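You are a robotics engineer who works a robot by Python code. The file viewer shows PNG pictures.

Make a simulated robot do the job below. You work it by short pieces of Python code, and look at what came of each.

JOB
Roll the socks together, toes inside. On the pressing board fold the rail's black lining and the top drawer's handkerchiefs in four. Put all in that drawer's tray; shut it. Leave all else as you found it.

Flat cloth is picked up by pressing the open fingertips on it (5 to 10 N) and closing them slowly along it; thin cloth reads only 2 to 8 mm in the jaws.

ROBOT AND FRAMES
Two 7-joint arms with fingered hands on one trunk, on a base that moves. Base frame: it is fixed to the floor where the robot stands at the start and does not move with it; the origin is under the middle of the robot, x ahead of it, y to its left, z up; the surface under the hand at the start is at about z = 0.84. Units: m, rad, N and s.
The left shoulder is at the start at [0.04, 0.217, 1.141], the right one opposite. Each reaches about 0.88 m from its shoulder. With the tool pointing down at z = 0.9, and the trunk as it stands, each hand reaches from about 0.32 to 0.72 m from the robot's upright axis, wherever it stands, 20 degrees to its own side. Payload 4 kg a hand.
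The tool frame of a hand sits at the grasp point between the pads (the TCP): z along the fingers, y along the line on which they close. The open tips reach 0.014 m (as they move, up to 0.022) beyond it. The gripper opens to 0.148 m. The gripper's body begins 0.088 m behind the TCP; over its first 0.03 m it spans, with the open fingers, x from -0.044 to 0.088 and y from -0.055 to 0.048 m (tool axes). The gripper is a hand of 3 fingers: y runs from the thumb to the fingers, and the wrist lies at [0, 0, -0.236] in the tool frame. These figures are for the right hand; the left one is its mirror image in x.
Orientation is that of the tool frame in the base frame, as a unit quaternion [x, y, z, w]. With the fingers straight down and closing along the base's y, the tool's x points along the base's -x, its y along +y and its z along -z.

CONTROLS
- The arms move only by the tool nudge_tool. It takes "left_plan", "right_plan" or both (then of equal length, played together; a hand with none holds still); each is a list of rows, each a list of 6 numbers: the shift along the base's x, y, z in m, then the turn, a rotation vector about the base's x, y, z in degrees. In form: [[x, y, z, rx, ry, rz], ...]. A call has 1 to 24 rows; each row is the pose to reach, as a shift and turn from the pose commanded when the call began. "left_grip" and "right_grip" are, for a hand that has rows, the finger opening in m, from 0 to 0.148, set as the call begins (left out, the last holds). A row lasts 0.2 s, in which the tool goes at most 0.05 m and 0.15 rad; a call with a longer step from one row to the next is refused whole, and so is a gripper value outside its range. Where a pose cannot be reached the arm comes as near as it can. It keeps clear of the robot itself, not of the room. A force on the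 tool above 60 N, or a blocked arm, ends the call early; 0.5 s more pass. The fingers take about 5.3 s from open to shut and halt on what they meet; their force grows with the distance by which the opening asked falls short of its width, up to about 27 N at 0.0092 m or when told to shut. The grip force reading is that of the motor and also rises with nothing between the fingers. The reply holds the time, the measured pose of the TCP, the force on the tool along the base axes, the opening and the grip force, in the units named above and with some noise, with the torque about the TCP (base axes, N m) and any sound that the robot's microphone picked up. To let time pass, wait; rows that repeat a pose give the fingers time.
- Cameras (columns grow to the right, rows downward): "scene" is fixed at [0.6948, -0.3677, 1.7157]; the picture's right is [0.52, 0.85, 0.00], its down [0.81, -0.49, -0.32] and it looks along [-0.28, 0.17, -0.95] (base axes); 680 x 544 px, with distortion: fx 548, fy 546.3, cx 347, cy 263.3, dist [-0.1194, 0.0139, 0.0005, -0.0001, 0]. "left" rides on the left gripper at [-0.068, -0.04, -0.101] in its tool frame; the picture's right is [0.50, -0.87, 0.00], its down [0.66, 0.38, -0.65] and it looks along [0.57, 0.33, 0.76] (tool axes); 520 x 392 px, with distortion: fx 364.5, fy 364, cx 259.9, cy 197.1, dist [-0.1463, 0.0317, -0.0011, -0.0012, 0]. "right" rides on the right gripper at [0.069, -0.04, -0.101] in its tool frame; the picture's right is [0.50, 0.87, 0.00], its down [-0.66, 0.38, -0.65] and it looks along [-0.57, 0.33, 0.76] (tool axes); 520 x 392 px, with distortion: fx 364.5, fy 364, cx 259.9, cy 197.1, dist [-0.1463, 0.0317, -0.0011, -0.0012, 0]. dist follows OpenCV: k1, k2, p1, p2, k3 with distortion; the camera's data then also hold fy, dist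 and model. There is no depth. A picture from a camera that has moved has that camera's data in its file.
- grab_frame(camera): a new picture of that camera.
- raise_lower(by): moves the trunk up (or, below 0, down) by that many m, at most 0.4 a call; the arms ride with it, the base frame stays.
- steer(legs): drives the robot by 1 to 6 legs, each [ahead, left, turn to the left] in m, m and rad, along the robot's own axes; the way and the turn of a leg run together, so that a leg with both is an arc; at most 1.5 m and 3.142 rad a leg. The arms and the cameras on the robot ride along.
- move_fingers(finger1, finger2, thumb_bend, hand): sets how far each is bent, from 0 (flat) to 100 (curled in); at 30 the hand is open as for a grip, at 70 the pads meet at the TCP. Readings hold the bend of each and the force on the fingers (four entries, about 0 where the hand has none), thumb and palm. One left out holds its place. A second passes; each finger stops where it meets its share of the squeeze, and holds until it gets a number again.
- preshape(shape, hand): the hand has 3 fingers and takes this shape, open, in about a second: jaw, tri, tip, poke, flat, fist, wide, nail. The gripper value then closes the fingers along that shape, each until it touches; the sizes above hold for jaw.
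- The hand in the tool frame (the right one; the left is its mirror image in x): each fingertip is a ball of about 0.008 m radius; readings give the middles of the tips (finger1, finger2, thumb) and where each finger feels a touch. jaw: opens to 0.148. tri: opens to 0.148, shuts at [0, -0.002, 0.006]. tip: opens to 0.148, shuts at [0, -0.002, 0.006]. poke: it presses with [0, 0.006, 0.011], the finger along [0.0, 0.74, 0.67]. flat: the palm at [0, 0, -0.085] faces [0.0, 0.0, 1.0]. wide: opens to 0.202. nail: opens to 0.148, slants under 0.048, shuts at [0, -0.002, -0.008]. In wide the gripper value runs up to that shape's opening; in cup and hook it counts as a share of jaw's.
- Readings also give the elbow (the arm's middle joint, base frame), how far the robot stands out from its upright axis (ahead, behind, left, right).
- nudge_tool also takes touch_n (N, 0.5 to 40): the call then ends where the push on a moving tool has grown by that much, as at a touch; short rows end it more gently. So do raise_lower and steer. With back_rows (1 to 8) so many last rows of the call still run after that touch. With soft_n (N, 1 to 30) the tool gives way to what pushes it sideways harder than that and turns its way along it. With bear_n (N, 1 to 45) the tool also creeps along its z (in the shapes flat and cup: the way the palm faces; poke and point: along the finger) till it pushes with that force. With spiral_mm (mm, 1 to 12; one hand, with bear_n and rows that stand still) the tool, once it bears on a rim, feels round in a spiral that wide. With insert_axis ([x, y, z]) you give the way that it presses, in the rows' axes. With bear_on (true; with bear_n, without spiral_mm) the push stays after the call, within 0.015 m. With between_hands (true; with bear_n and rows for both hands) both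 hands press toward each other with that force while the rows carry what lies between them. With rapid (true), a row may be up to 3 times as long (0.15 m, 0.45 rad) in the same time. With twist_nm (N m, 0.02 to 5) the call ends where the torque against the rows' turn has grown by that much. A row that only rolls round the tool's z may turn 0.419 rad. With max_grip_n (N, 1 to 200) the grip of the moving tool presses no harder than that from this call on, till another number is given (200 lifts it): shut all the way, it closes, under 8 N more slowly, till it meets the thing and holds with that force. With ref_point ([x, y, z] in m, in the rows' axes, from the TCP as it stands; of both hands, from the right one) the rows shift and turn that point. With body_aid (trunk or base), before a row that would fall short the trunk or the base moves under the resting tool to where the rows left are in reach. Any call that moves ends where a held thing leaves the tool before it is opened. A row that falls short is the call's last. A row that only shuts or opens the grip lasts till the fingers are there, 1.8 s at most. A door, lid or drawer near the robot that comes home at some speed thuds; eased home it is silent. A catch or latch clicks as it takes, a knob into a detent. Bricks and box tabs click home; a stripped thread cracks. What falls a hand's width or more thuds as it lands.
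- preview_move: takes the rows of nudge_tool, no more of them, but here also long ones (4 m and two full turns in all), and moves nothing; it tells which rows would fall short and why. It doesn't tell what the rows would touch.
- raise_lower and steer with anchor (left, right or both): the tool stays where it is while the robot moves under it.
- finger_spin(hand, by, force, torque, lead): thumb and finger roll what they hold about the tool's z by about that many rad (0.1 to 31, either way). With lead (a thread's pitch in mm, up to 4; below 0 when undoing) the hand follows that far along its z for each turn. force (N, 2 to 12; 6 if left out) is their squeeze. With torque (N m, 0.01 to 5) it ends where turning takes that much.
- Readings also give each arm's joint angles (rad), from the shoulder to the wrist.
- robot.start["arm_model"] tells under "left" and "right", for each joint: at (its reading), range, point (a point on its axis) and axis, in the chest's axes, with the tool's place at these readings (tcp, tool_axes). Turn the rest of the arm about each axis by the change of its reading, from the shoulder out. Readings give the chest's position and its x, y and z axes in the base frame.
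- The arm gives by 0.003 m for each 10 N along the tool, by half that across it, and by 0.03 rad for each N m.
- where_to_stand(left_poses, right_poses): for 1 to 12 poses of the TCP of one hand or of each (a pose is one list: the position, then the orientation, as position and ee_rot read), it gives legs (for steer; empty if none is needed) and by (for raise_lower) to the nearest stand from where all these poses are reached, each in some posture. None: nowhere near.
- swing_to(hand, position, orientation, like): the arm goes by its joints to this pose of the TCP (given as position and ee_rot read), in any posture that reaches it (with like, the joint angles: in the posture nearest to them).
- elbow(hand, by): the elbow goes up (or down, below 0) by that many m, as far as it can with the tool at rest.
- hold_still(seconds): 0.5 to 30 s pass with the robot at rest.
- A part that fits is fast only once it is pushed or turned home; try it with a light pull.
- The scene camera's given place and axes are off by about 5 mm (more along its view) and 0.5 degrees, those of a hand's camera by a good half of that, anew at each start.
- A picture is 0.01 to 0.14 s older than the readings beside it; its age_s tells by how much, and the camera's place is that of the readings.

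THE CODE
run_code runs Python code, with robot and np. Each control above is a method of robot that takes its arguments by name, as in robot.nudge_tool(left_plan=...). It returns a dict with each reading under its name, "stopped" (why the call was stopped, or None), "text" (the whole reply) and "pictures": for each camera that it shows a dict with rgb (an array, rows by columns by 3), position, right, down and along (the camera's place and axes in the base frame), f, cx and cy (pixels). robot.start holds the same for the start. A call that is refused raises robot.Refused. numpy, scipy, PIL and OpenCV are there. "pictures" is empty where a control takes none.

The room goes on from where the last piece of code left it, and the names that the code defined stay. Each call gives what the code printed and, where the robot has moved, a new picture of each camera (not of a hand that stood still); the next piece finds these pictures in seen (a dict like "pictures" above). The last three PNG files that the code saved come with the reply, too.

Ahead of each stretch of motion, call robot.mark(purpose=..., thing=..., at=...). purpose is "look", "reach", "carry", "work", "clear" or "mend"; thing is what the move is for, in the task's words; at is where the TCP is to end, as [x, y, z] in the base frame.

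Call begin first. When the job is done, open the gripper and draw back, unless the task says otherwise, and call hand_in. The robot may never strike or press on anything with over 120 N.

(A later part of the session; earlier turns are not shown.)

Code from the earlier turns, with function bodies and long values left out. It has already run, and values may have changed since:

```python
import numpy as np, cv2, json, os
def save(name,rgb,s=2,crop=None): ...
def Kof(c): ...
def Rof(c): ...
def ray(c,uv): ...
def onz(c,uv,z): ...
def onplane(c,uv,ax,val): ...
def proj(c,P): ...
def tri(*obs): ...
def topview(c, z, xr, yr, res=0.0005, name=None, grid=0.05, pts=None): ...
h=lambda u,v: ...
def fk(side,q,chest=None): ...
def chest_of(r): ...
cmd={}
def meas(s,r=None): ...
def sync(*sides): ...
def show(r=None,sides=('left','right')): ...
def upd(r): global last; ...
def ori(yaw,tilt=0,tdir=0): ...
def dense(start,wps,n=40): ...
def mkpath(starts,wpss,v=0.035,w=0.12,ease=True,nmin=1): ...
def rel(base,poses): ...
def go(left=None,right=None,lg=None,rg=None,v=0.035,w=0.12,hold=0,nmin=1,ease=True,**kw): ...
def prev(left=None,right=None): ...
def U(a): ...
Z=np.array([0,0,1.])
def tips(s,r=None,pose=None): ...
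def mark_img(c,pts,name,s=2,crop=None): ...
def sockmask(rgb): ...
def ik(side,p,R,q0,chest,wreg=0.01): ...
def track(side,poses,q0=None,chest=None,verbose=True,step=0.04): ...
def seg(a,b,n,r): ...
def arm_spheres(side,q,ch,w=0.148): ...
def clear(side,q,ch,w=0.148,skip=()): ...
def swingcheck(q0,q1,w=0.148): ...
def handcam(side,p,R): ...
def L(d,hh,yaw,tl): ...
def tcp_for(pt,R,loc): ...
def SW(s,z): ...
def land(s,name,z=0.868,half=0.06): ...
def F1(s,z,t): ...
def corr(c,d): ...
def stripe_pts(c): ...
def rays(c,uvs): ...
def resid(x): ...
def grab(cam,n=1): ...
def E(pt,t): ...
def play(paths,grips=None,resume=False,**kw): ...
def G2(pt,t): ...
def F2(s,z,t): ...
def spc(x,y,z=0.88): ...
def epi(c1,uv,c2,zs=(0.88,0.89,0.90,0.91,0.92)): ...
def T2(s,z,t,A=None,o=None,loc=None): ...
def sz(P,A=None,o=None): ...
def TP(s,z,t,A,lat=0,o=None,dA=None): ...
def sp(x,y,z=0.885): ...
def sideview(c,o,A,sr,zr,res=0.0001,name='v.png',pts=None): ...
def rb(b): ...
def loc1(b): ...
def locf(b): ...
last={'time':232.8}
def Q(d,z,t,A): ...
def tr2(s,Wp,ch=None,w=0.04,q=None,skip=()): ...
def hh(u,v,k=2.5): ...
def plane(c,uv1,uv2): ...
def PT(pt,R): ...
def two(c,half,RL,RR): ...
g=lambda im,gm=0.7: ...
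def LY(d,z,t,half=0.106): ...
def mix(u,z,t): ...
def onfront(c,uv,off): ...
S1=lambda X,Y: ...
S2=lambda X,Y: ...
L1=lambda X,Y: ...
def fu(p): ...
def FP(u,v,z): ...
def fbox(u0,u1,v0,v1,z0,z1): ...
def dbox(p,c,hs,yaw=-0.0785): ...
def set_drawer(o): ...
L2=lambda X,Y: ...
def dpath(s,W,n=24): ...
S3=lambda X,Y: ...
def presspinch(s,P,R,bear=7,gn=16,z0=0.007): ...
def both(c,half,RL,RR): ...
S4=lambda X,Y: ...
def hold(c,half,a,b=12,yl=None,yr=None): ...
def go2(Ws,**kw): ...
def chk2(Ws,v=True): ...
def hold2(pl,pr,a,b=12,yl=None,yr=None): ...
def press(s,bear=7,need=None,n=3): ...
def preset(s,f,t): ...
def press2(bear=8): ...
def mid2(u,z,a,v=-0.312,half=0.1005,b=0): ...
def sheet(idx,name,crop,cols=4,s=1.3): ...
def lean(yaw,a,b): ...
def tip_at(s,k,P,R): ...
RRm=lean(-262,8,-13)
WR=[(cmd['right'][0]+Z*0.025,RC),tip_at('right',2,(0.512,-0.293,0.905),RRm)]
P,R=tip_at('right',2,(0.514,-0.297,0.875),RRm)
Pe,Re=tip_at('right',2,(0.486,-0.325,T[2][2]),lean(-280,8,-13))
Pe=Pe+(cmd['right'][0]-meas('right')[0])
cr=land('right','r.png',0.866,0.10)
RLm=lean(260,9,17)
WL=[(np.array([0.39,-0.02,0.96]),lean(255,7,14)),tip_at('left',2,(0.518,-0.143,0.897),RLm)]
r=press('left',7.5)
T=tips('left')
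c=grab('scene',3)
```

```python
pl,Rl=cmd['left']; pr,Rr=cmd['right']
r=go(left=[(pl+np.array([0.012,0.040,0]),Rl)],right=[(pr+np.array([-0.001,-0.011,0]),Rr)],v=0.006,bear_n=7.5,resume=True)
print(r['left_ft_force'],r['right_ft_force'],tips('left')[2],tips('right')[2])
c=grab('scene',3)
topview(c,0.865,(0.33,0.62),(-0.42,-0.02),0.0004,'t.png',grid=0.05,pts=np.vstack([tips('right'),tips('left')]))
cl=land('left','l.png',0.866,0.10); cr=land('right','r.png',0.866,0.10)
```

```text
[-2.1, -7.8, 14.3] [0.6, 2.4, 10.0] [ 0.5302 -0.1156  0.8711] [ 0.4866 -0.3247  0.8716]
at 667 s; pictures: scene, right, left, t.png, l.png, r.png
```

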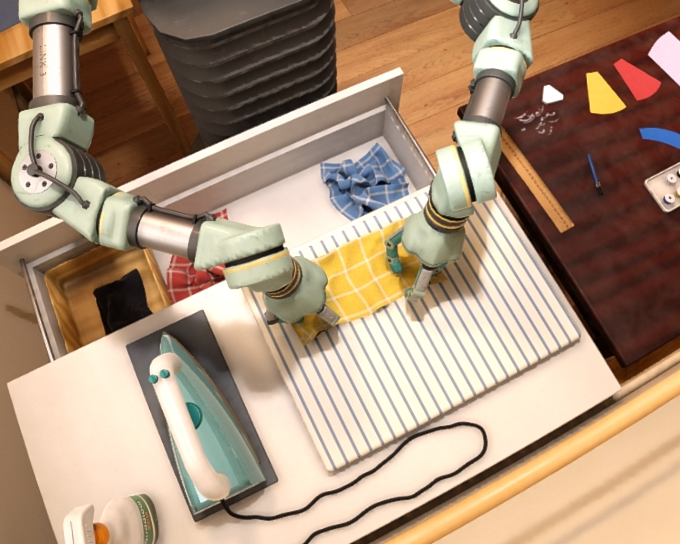

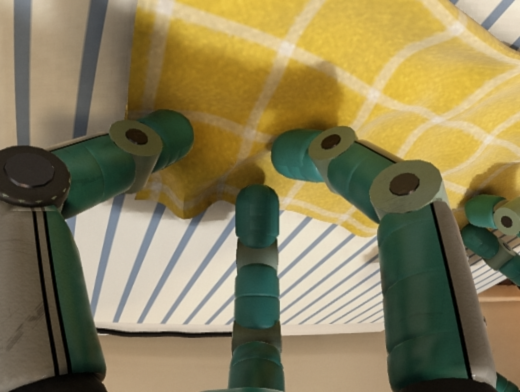

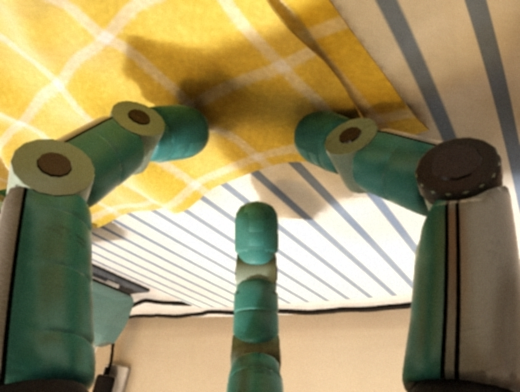

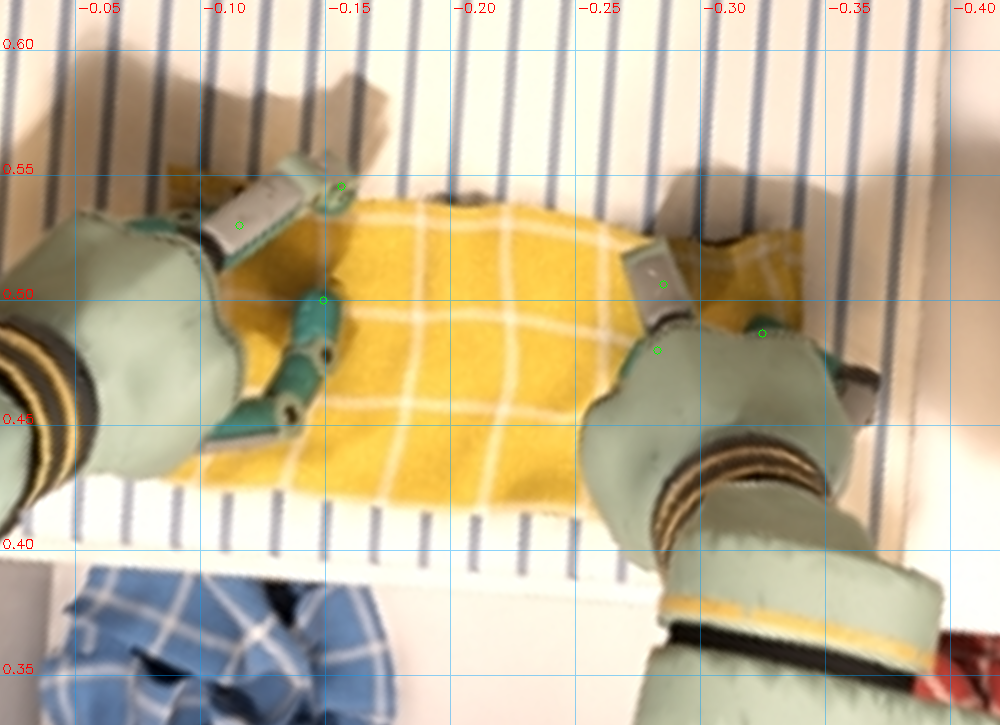

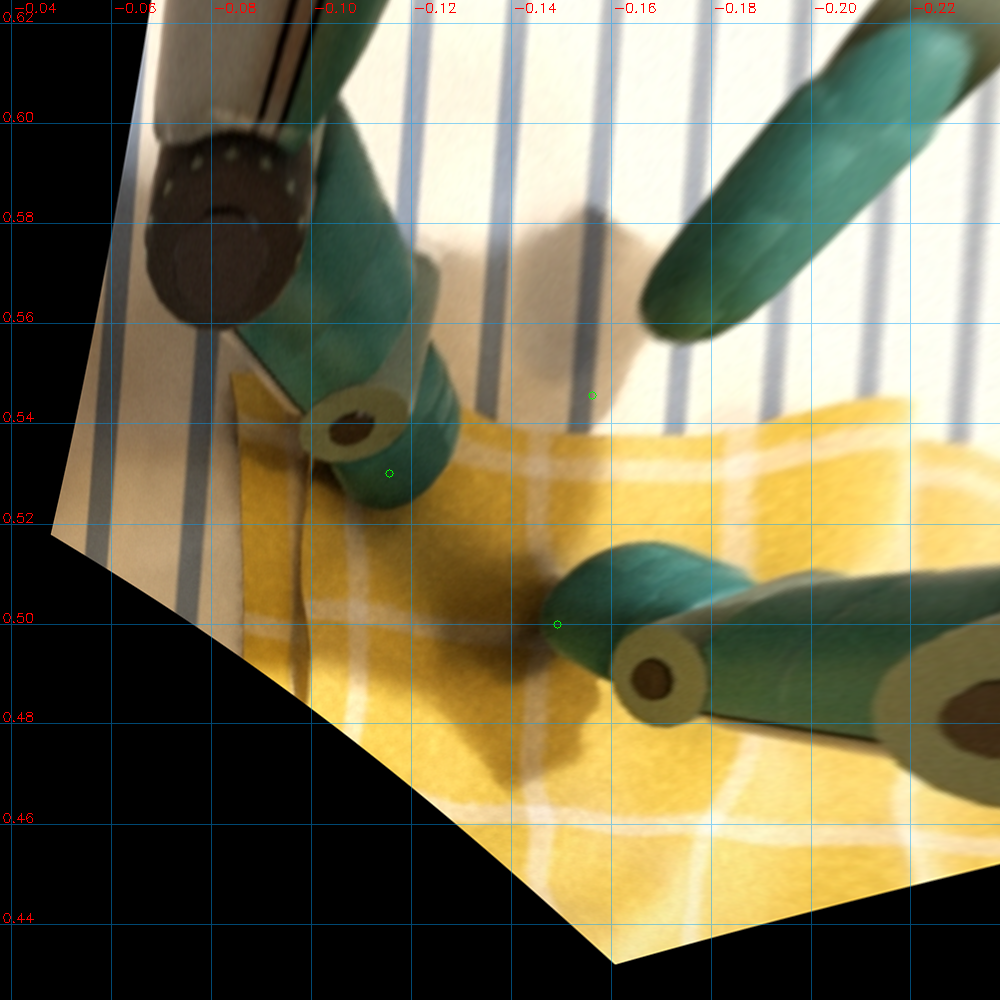

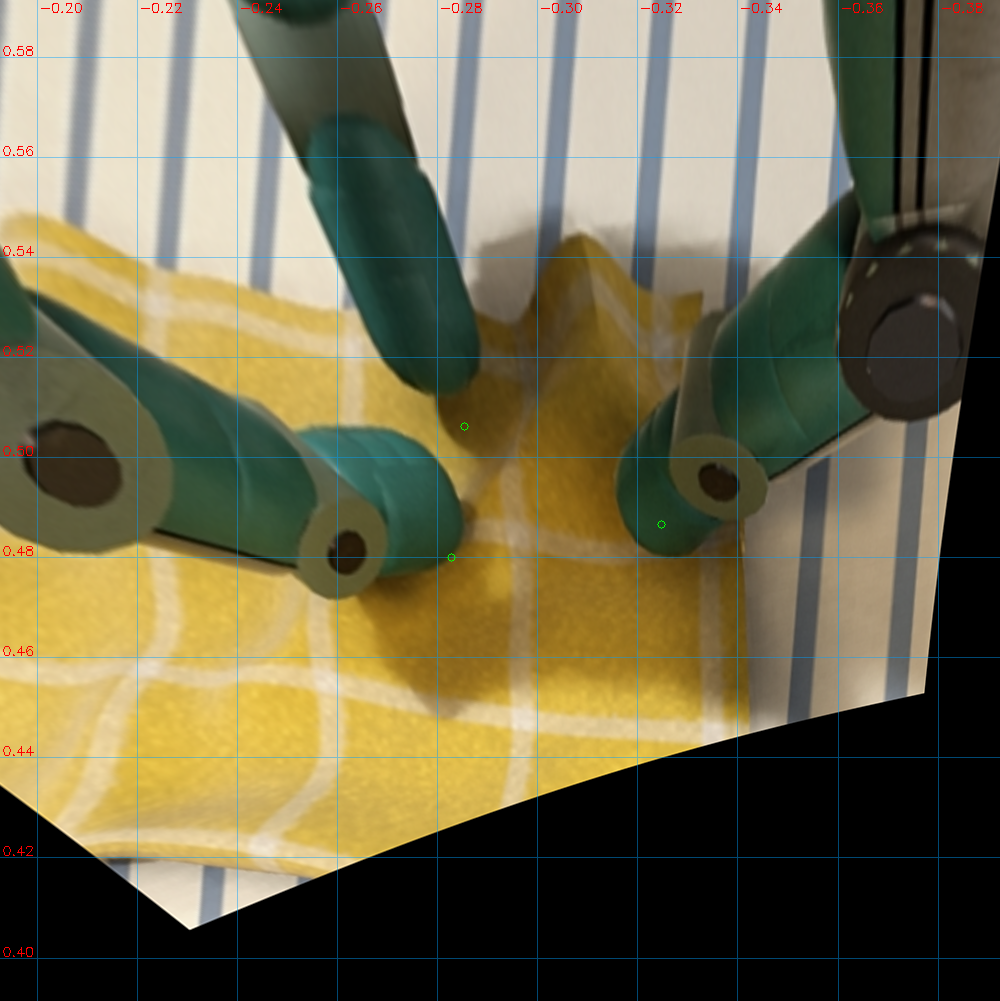

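```python
sync()
pl,Rl=cmd['left']; pr,Rr=cmd['right']
RE=ori(-272,1,-92); PE=np.array([0.467,-0.3055,0.875])
robot.mark(purpose='reach',thing='yellow handkerchief',at=list(map(float,PE)))
WL=[(pl+np.array([-0.003,-0.004,0.025]),Rl),(np.array([0.43,-0.04,0.96]),lean(256,7,14)),(np.array([0.30,0.04,0.95]),ori(245,10,115))]
WR=[(pr+np.array([0,0.002,0.018]),Rr),(np.array([0.475,-0.30,0.905]),lean(-275,3,-5)),(PE+Z*0.025,RE)]
r=go(left=WL,right=WR,v=0.03,resume=True)
preset('right',67,48); show()
c=grab('scene',3)
topview(c,0.865,(0.33,0.62),(-0.42,-0.02),0.0004,'t.png',grid=0.05,pts=tips('right'))
cr=land('right','r.png',0.864,0.08); save('r2.png',cr['rgb'],2); print(tips('right'))
```

```text
off by left 0.2587
off by right 0.0246
STOP: stopped in row 3 (right hand): the held thing left the tool; the commanded pose is now the measured one
right [67.0, 67.0, 48.0] [[0.0116, 0.0068, 0.0062], [-0.0122, 0.007, 0.0062], [0.0001, -0.0489, 0.0059]]
t 672.9 stopped None
left p [0.2997 0.0403 0.9498] z [ 0.08 -0.16 -0.98] y [-0.43 -0.9   0.11] F [0.8, 0.4, 1.9] w 0.0392 gf 0.1 ff [0.1, 0.0, 0.1, 0.1, 0.1, 0.0] 
    q [1.449, 0.97, -1.443, 2.272, -2.201, 1.768, 1.962] elb [0.193, 0.343, 1.168]
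right p [ 0.4664 -0.3049  0.9002] z [ 0.    0.01 -1.  ] y [0.03 1.   0.01] F [0.3, -1.0, 0.6] w 0.0418 gf 0.0 ff [0.0, 0.0, 0.1, 0.0, 0.0, 0.0] 
    q [1.431, 0.372, -1.485, 1.253, 2.044, -1.883, -0.14] elb [0.2459, -0.486, 1.145]
[[ 0.455  -0.2976  0.8941]
 [ 0.4788 -0.2982  0.8941]
 [ 0.4646 -0.3537  0.8937]]
at 673 s; pictures: scene, right, left, t.png, r.png, r2.png
```

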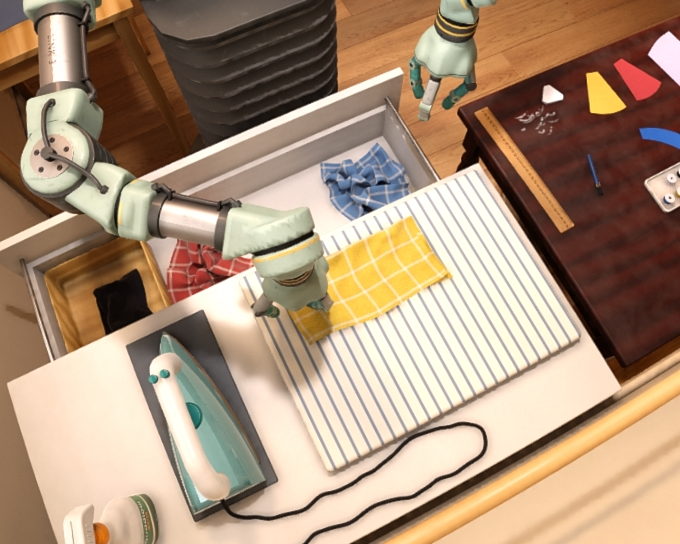

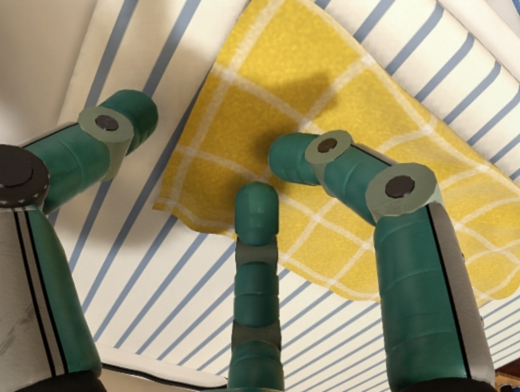

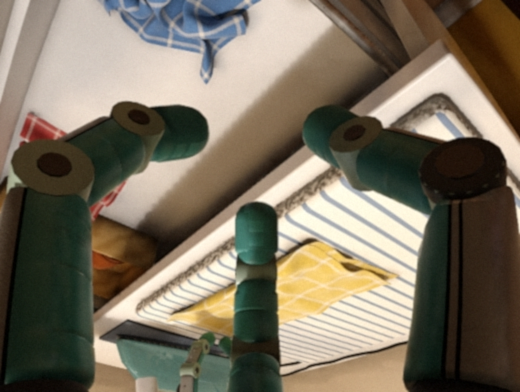

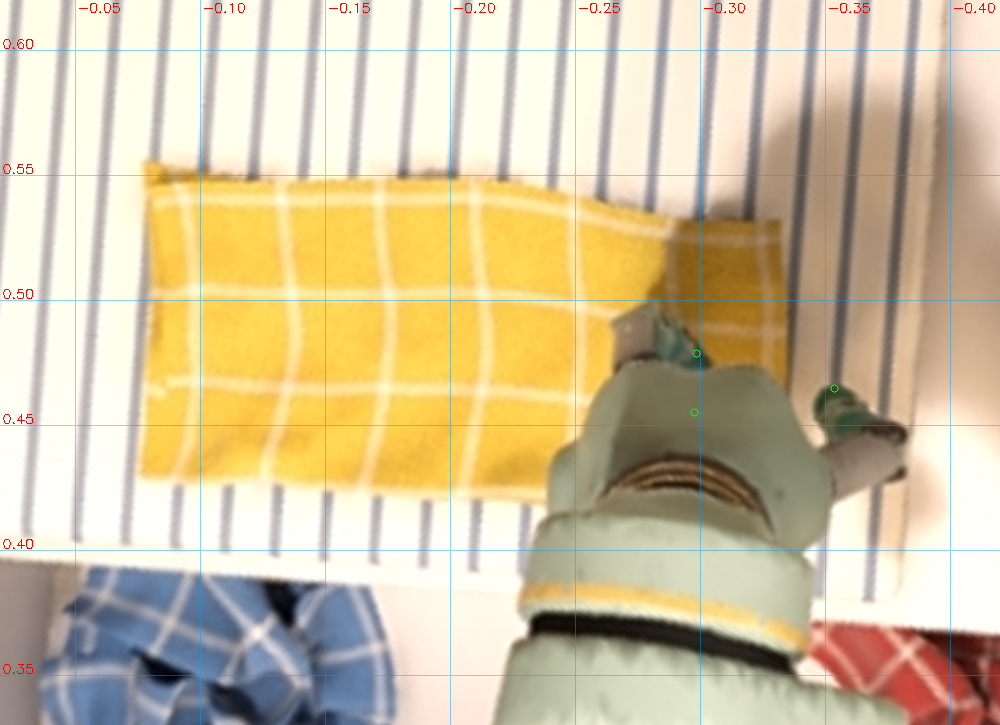

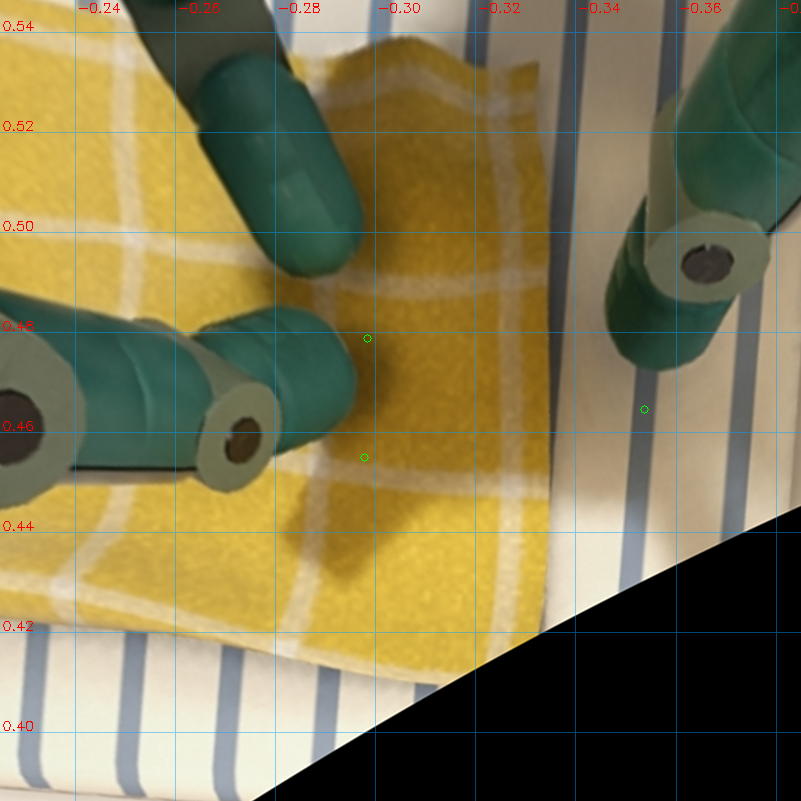

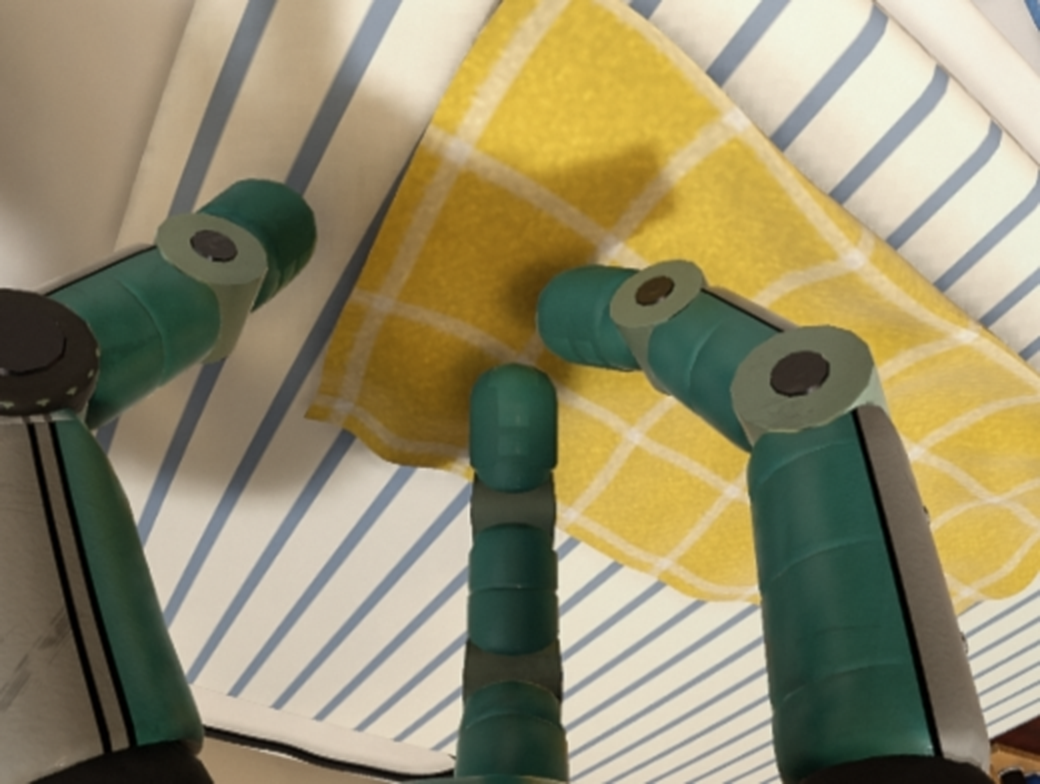

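```python
PE=np.array([0.470,-0.301,0.875])
robot.mark(purpose='reach',thing='yellow handkerchief',at=list(map(float,PE)))
r=go(right=[(PE+Z*0.006,RE)],v=0.012,touch_n=5,resume=True)
r=press('right',8); print(r['right_position'],r['right_ft_force'],r['right_finger forces'],tips('right').round(4).tolist())
r=go(right=[(cmd['right'][0]+np.array([0,0.007,0]),RE)],v=0.004,bear_n=8,resume=True)
c1=land('right','r0.png',0.864,0.06)
r=go(right=[cmd['right']],rg=0,hold=3,bear_n=8,max_grip_n=15)
print('shut',r['right_position'],r['right_ft_force'],r['right_width'],r['right_grasp_force'],r['right_finger forces'])
robot.mark(purpose='work',thing='yellow handkerchief',at=[0.471,-0.285,0.905])
r=go(right=[(np.array([0.471,-0.285,0.905]),RE)],v=0.012,resume=True)
show(sides=('right',))
c=grab('scene',3); save('s.png',c['rgb'],4,crop=(230,190,480,380))
cr=grab('right',2); save('r.png',cr['rgb'],2)
cl=grab('left',2)
```

```text
[0.4697, -0.2993, 0.8771] [-0.8, -1.0, 7.4] [0.1, 0.0, 0.1, 0.1, 0.1, 0.1] [[0.4584, -0.292, 0.871], [0.4821, -0.294, 0.8712], [0.468, -0.3481, 0.8704]]
shut [0.4703, -0.2937, 0.8777] [0.0, -2.6, 7.8] 0.0194 0.1 [0.0, 0.0, 0.0, 0.1, 0.3, 0.1]
t 680.7 stopped None
right p [ 0.4702 -0.2845  0.9016] z [-0.    0.02 -1.  ] y [0.03 1.   0.02] F [-0.7, -1.5, -1.1] w 0.013 gf 14.9 ff [0.0, 0.0, 0.0, 0.0, 0.0, 0.1] 
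    q [1.435, 0.323, -1.484, 1.216, 2.047, -1.883, -0.127] elb [0.252, -0.47, 1.146]
at 682 s; pictures: scene, right, r0.png, s.png, r.png
```

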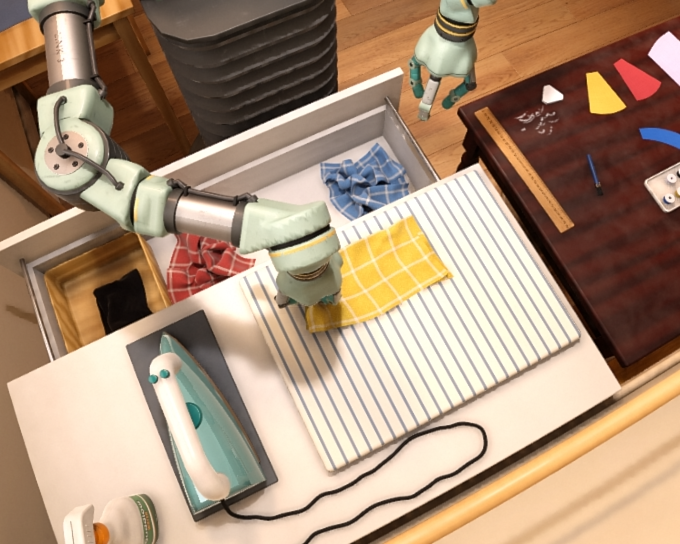

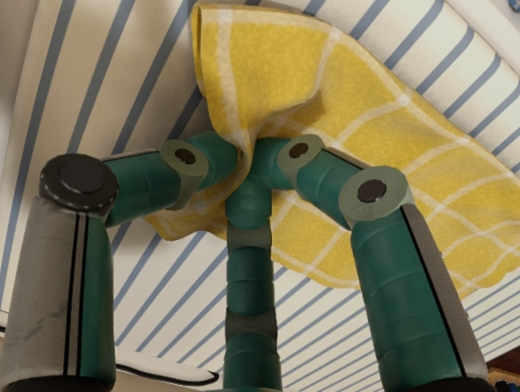

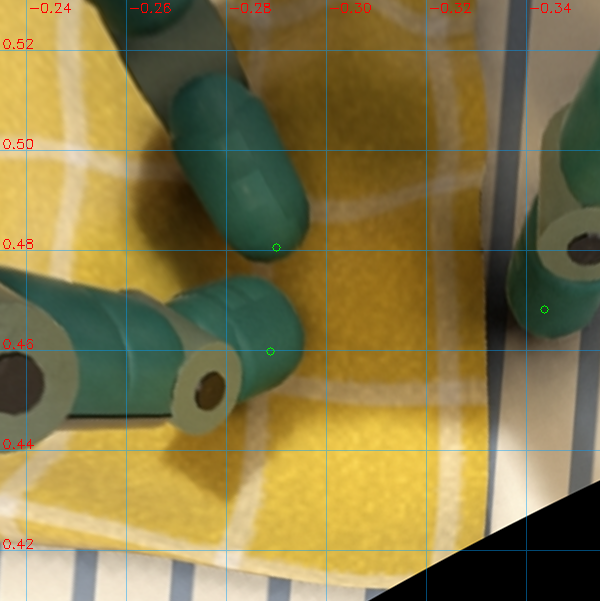

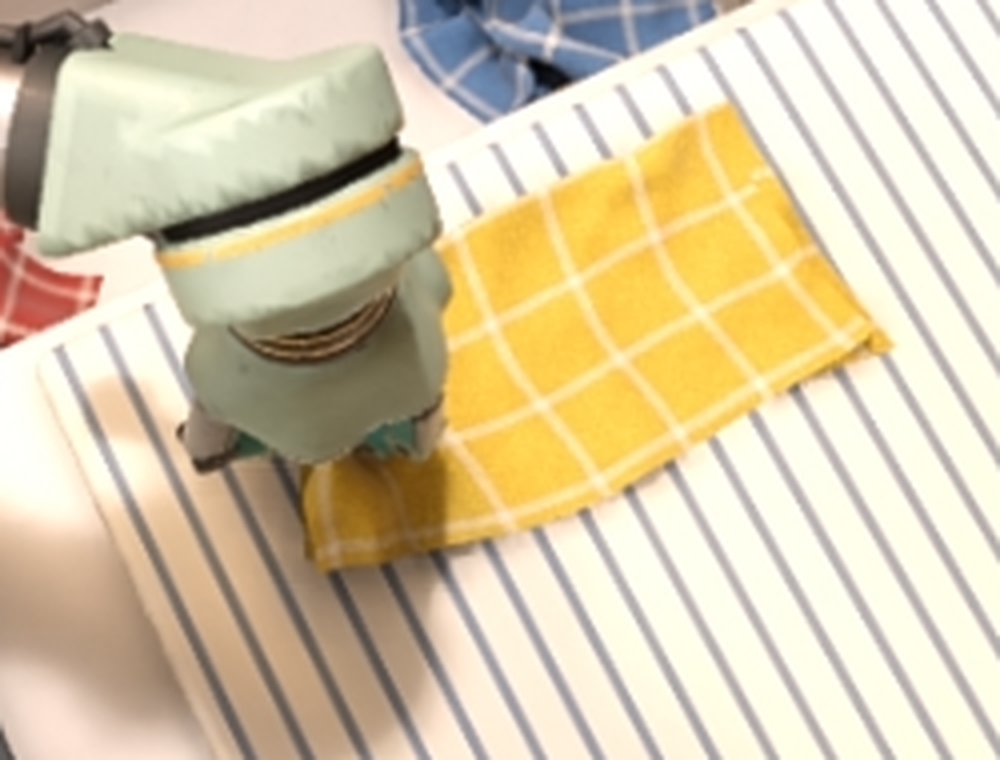

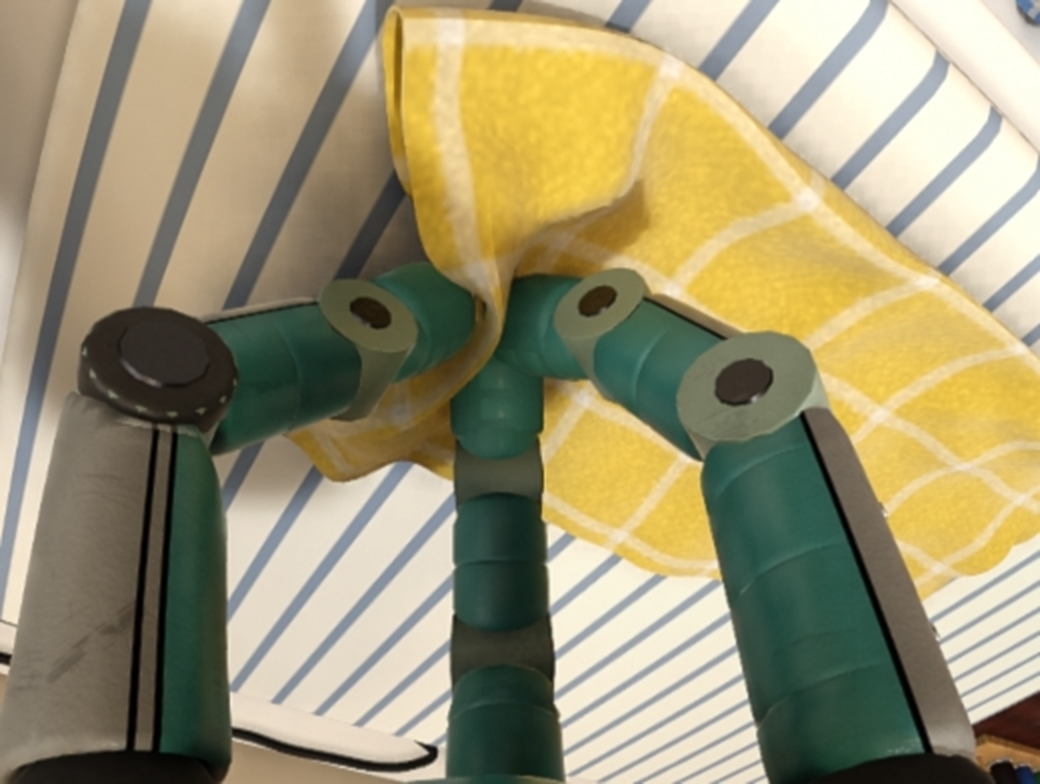

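```python
cr=grab('right',3); save('r.png',cr['rgb'],5,crop=(130,60,340,260)); save('l.png',cl['rgb'],4,crop=(130,220,420,392))
print(last['right_fingertips'],last['right_bend'])
```

```text
[[0.006, -0.0013, 0.0048], [-0.0043, -0.0014, 0.0044], [0.0, -0.0174, 0.0034]] [72.0, 72.0, 63.0]
at 682 s; pictures: r.png, l.png
```

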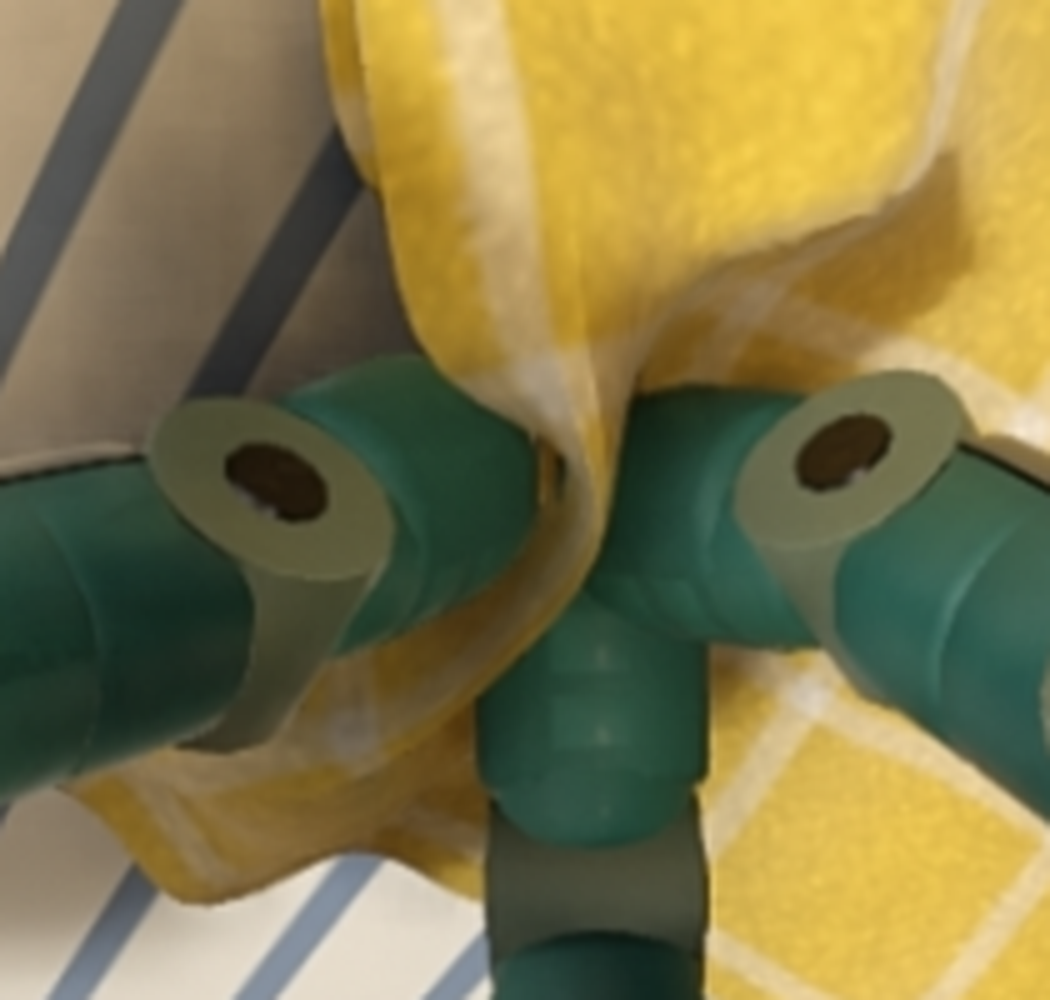

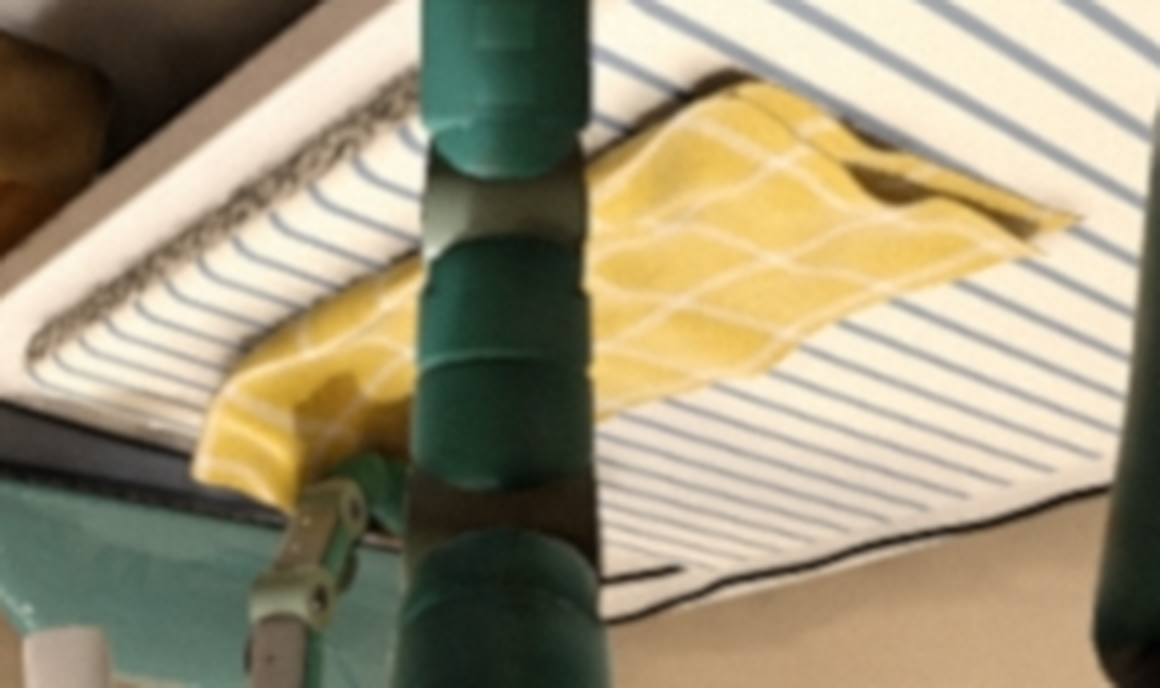

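```python
def axp(y): return 0.470+(y+0.30)*0.095
def arc(b_end,a_end):
    W=[]
    for y,z,f in [(-0.262,0.935,0.1),(-0.225,0.958,0.35),(-0.18,0.958,0.65),(-0.135,0.94,0.9),(-0.105,0.912,1),(-0.098,0.888,1)]:
        W.append((np.array([axp(y),y,z]),lean(-272-3*f,a_end*f,b_end*f)))
    return W
for b,a in [(25,5),(25,10),(20,5),(20,10),(15,5),(30,15)]:
    r=robot.preview_move(right_plan=rel(cmd['right'],arc(b,a))); print(b,a,r['text'][:260].replace('\n',' | '))
```

```text
25 5 right hand would fall short: row 5, 6 (row 5: joint 2 at its end (1 is at the shoulder); short by 0.042 m and 0.052 rad; no clear posture reaches the last pose from here; it does with the base 0.1 m ahead and 0.0 to the left; it does with the tool turned by [0
25 10 right hand would fall short: row 5, 6 (row 5: joint 2 at its end (1 is at the shoulder); short by 0.024 m and 0.035 rad; no clear posture reaches the last pose from here; it does with the base 0.1 m ahead and 0.0 to the left; it does with the tool turned by [0
20 5 right hand would fall short: row 5, 6 (row 5: joint 2 at its end (1 is at the shoulder); short by 0.025 m and 0.017 rad; no clear posture reaches the last pose from here; it does with the base 0.1 m ahead and 0.0 to the left; it does with the tool turned by [0
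20 10 right hand would fall short: row 5, 6 (row 5: joint 2 at its end (1 is at the shoulder); short by 0.003 m and 0.0 rad; no clear posture reaches the last pose from here; it does with the base 0.1 m ahead and 0.0 to the left; it does with the tool turned by [0.1
15 5 right hand would fall short: row 6 (row 6: joint 2 at its end (1 is at the shoulder); short by 0.026 m and 0.0 rad; no clear posture reaches the last pose from here; it does with the base 0.1 m ahead and 0.0 to the left; it does with the tool turned by [0.175,
30 15 right hand would fall short: row 5, 6 (row 5: joint 2 at its end (1 is at the shoulder); short by 0.025 m and 0.035 rad; no clear posture reaches the last pose from here; it does with the base 0.071 m ahead and 0.071 to the left; it does with the tool turned b
at 682 s; pictures: scene
```

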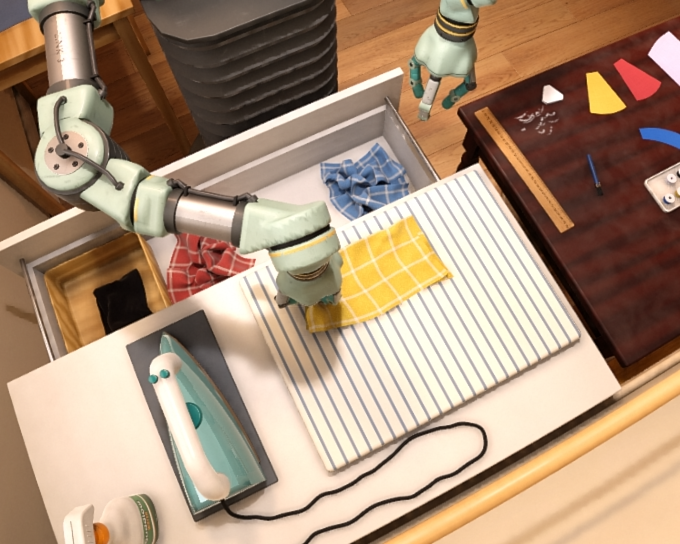

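```python
DY=-0.07
def arc(b_end,a_end):
    W=[]
    for y,z,f in [(-0.262,0.935,0.1),(-0.225,0.958,0.35),(-0.18,0.958,0.65),(-0.135,0.94,0.9),(-0.105,0.912,1),(-0.098,0.888,1)]:
        W.append((np.array([axp(y+DY),y+DY,z]),lean(-272-3*f,a_end*f,b_end*f)))
    return W
W0=[(np.array([axp(-0.285+DY),-0.285+DY,0.903]),RE)]
for b,a in [(25,3),(25,6),(30,6)]:
    r=robot.preview_move(right_plan=rel(cmd['right'],W0+arc(b,a))); print(b,a,r['text'][:160].replace('\n',' | '))
tr2('right',W0,w=0,skip=('board',))
robot.mark(purpose='work',thing='yellow handkerchief',at=list(map(float,arc(25,5)[-1][0])))
r=go(right=W0,v=0.018,resume=True)
c=grab('scene',2); topview(c,0.865,(0.33,0.62),(-0.42,-0.02),0.0004,'t0.png',grid=0.05,pts=tips('right'))
r=go(right=arc(25,5)[:3],v=0.018,resume=True); show(sides=('right',))
c=grab('scene',3); save('s.png',c['rgb'],4,crop=(230,190,480,380))
cr=grab('right',2); cl=grab('left',2); save('l.png',cl['rgb'],4,crop=(130,220,420,392))
```

```text
25 3 every row is in reach | right fingertips at the last pose, as now bent (base frame): [[0.477, -0.169, 0.881], [0.487, -0.17, 0.881], [0.481, -0.184, 0.889]]
25 6 every row is in reach | right fingertips at the last pose, as now bent (base frame): [[0.477, -0.169, 0.881], [0.487, -0.17, 0.881], [0.48, -0.184, 0.889]]
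30 6 every row is in reach | right fingertips at the last pose, as now bent (base frame): [[0.477, -0.17, 0.881], [0.487, -0.171, 0.881], [0.48, -0.183, 0.89]]
[ 0.46 -0.36  0.9 ] err 0.000 0.0 q [ 1.42  0.46 -1.46  1.25  2.05 -1.89 -0.23] elb [ 0.23 -0.52  1.14] wr [ 0.46 -0.36  1.14]
       [('top', 0.047), ('iron', 0.062), ('handle', 0.101)]
t 687.6 stopped None
right p [ 0.4743 -0.2496  0.9547] z [ 0.03 -0.28 -0.96] y [ 0.07  0.96 -0.28] F [-0.4, -2.7, -0.3] w 0.0126 gf 14.6 ff [0.0, 0.0, 0.0, 0.0, 0.0, 0.0] 
    q [1.609, 0.098, -1.677, 1.115, 2.169, -2.105, 0.143] elb [0.272, -0.389, 1.203]
at 691 s; pictures: scene, right, t0.png, s.png, l.png
```

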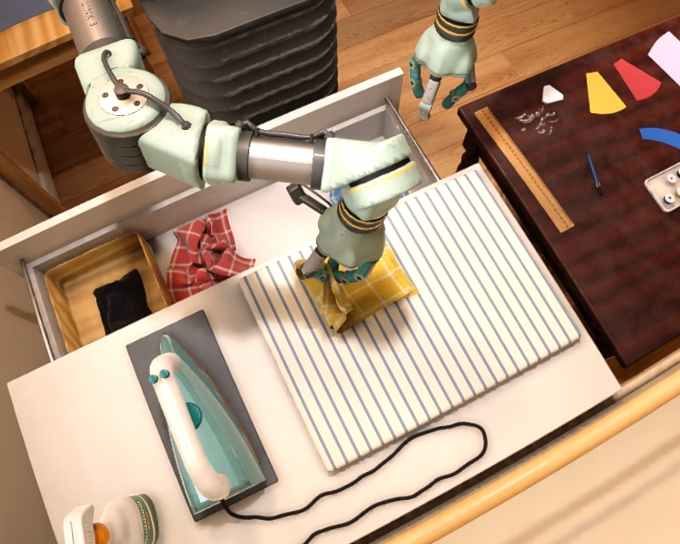

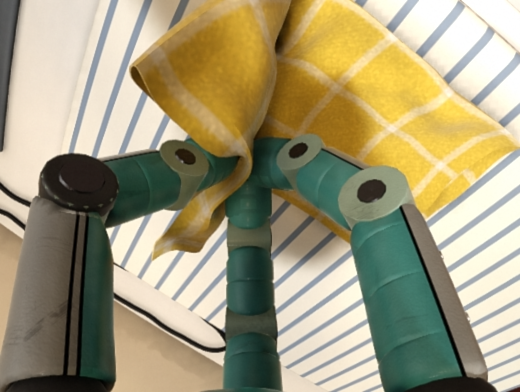

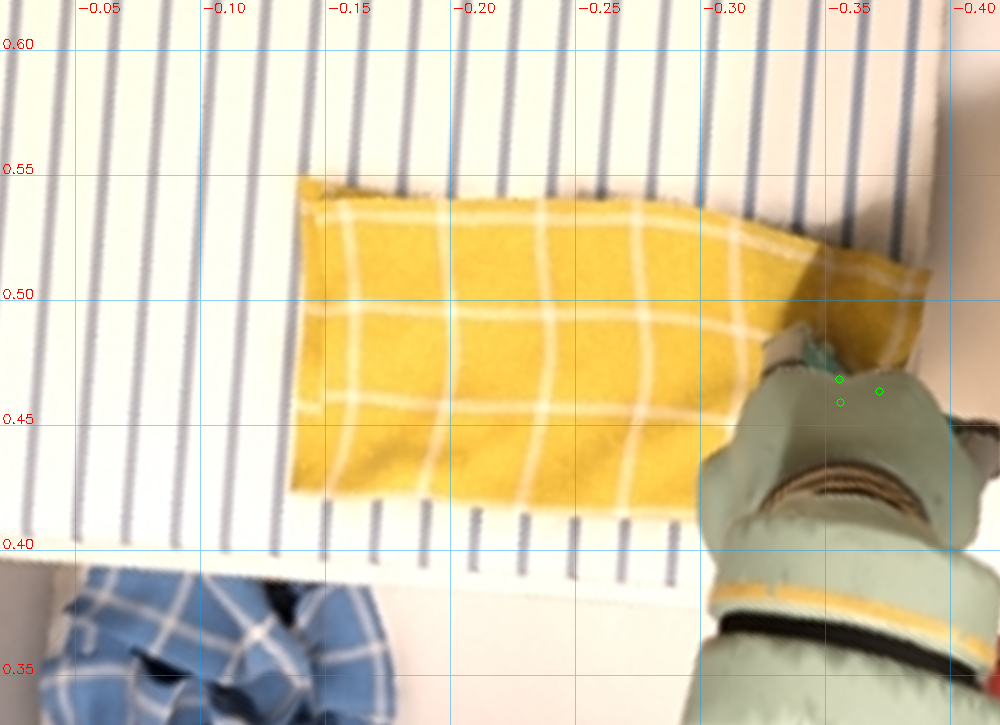

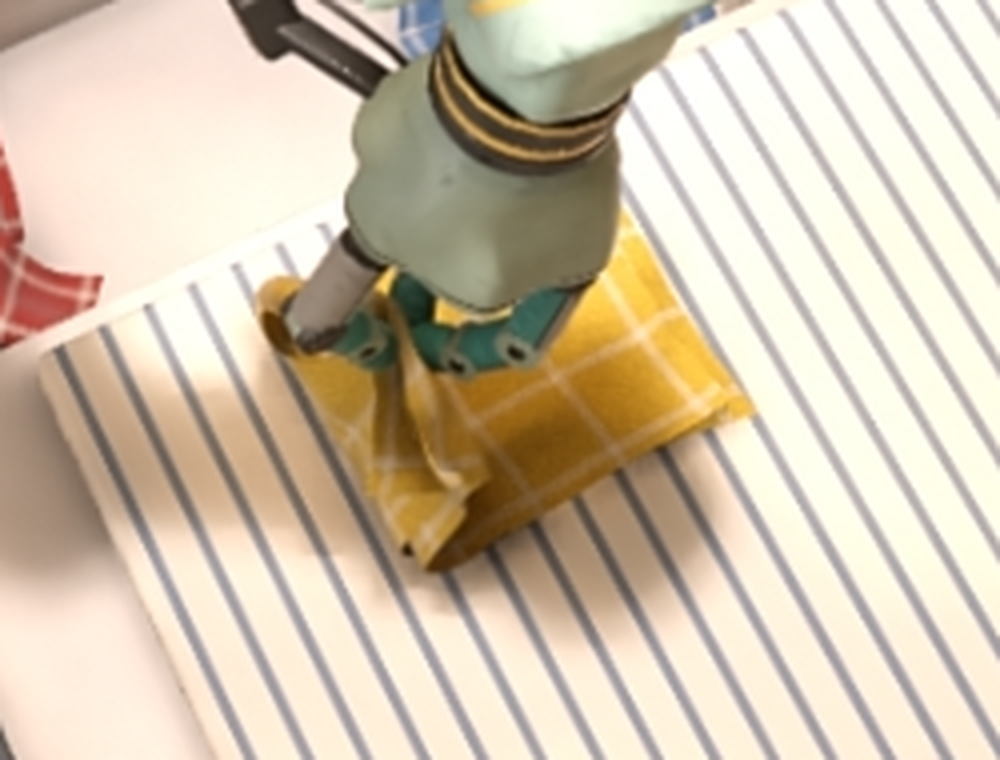

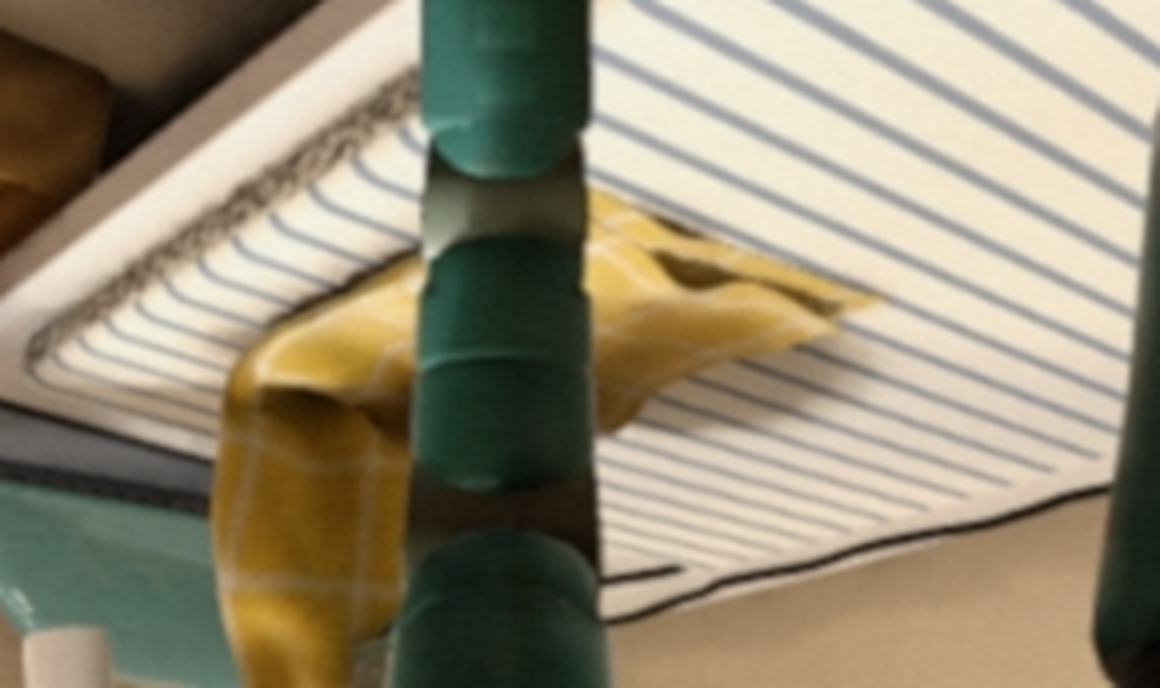

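```python
RF2=lean(-273,4,27)
W=[(np.array([0.481,-0.203,0.941]),lean(-273,4,24)),(np.array([0.485,-0.170,0.912]),RF2)]
r=go(right=W,v=0.016,resume=True); show(sides=('right',)); print(tips('right'))
c=grab('scene',3); save('s.png',c['rgb'],4,crop=(230,190,480,380))
cr=grab('right',2); save('r.png',cr['rgb'],2); cl=grab('left',2); save('l.png',cl['rgb'],4,crop=(130,220,420,392))
```

```text
t 696.1 stopped None
right p [ 0.4865 -0.1677  0.9082] z [ 0.03 -0.46 -0.89] y [ 0.06  0.89 -0.46] F [-1.3, -0.6, -0.1] w 0.0126 gf 14.6 ff [0.1, 0.0, 0.0, 0.0, 0.0, 0.0] 
    q [1.478, -0.379, -1.749, 0.407, 2.023, -2.131, -0.075] elb [0.245, -0.218, 1.156]
[[ 0.4815 -0.1709  0.9045]
 [ 0.4917 -0.1712  0.9042]
 [ 0.4855 -0.1847  0.9131]]
at 697 s; pictures: scene, right, s.png, r.png, l.png
```

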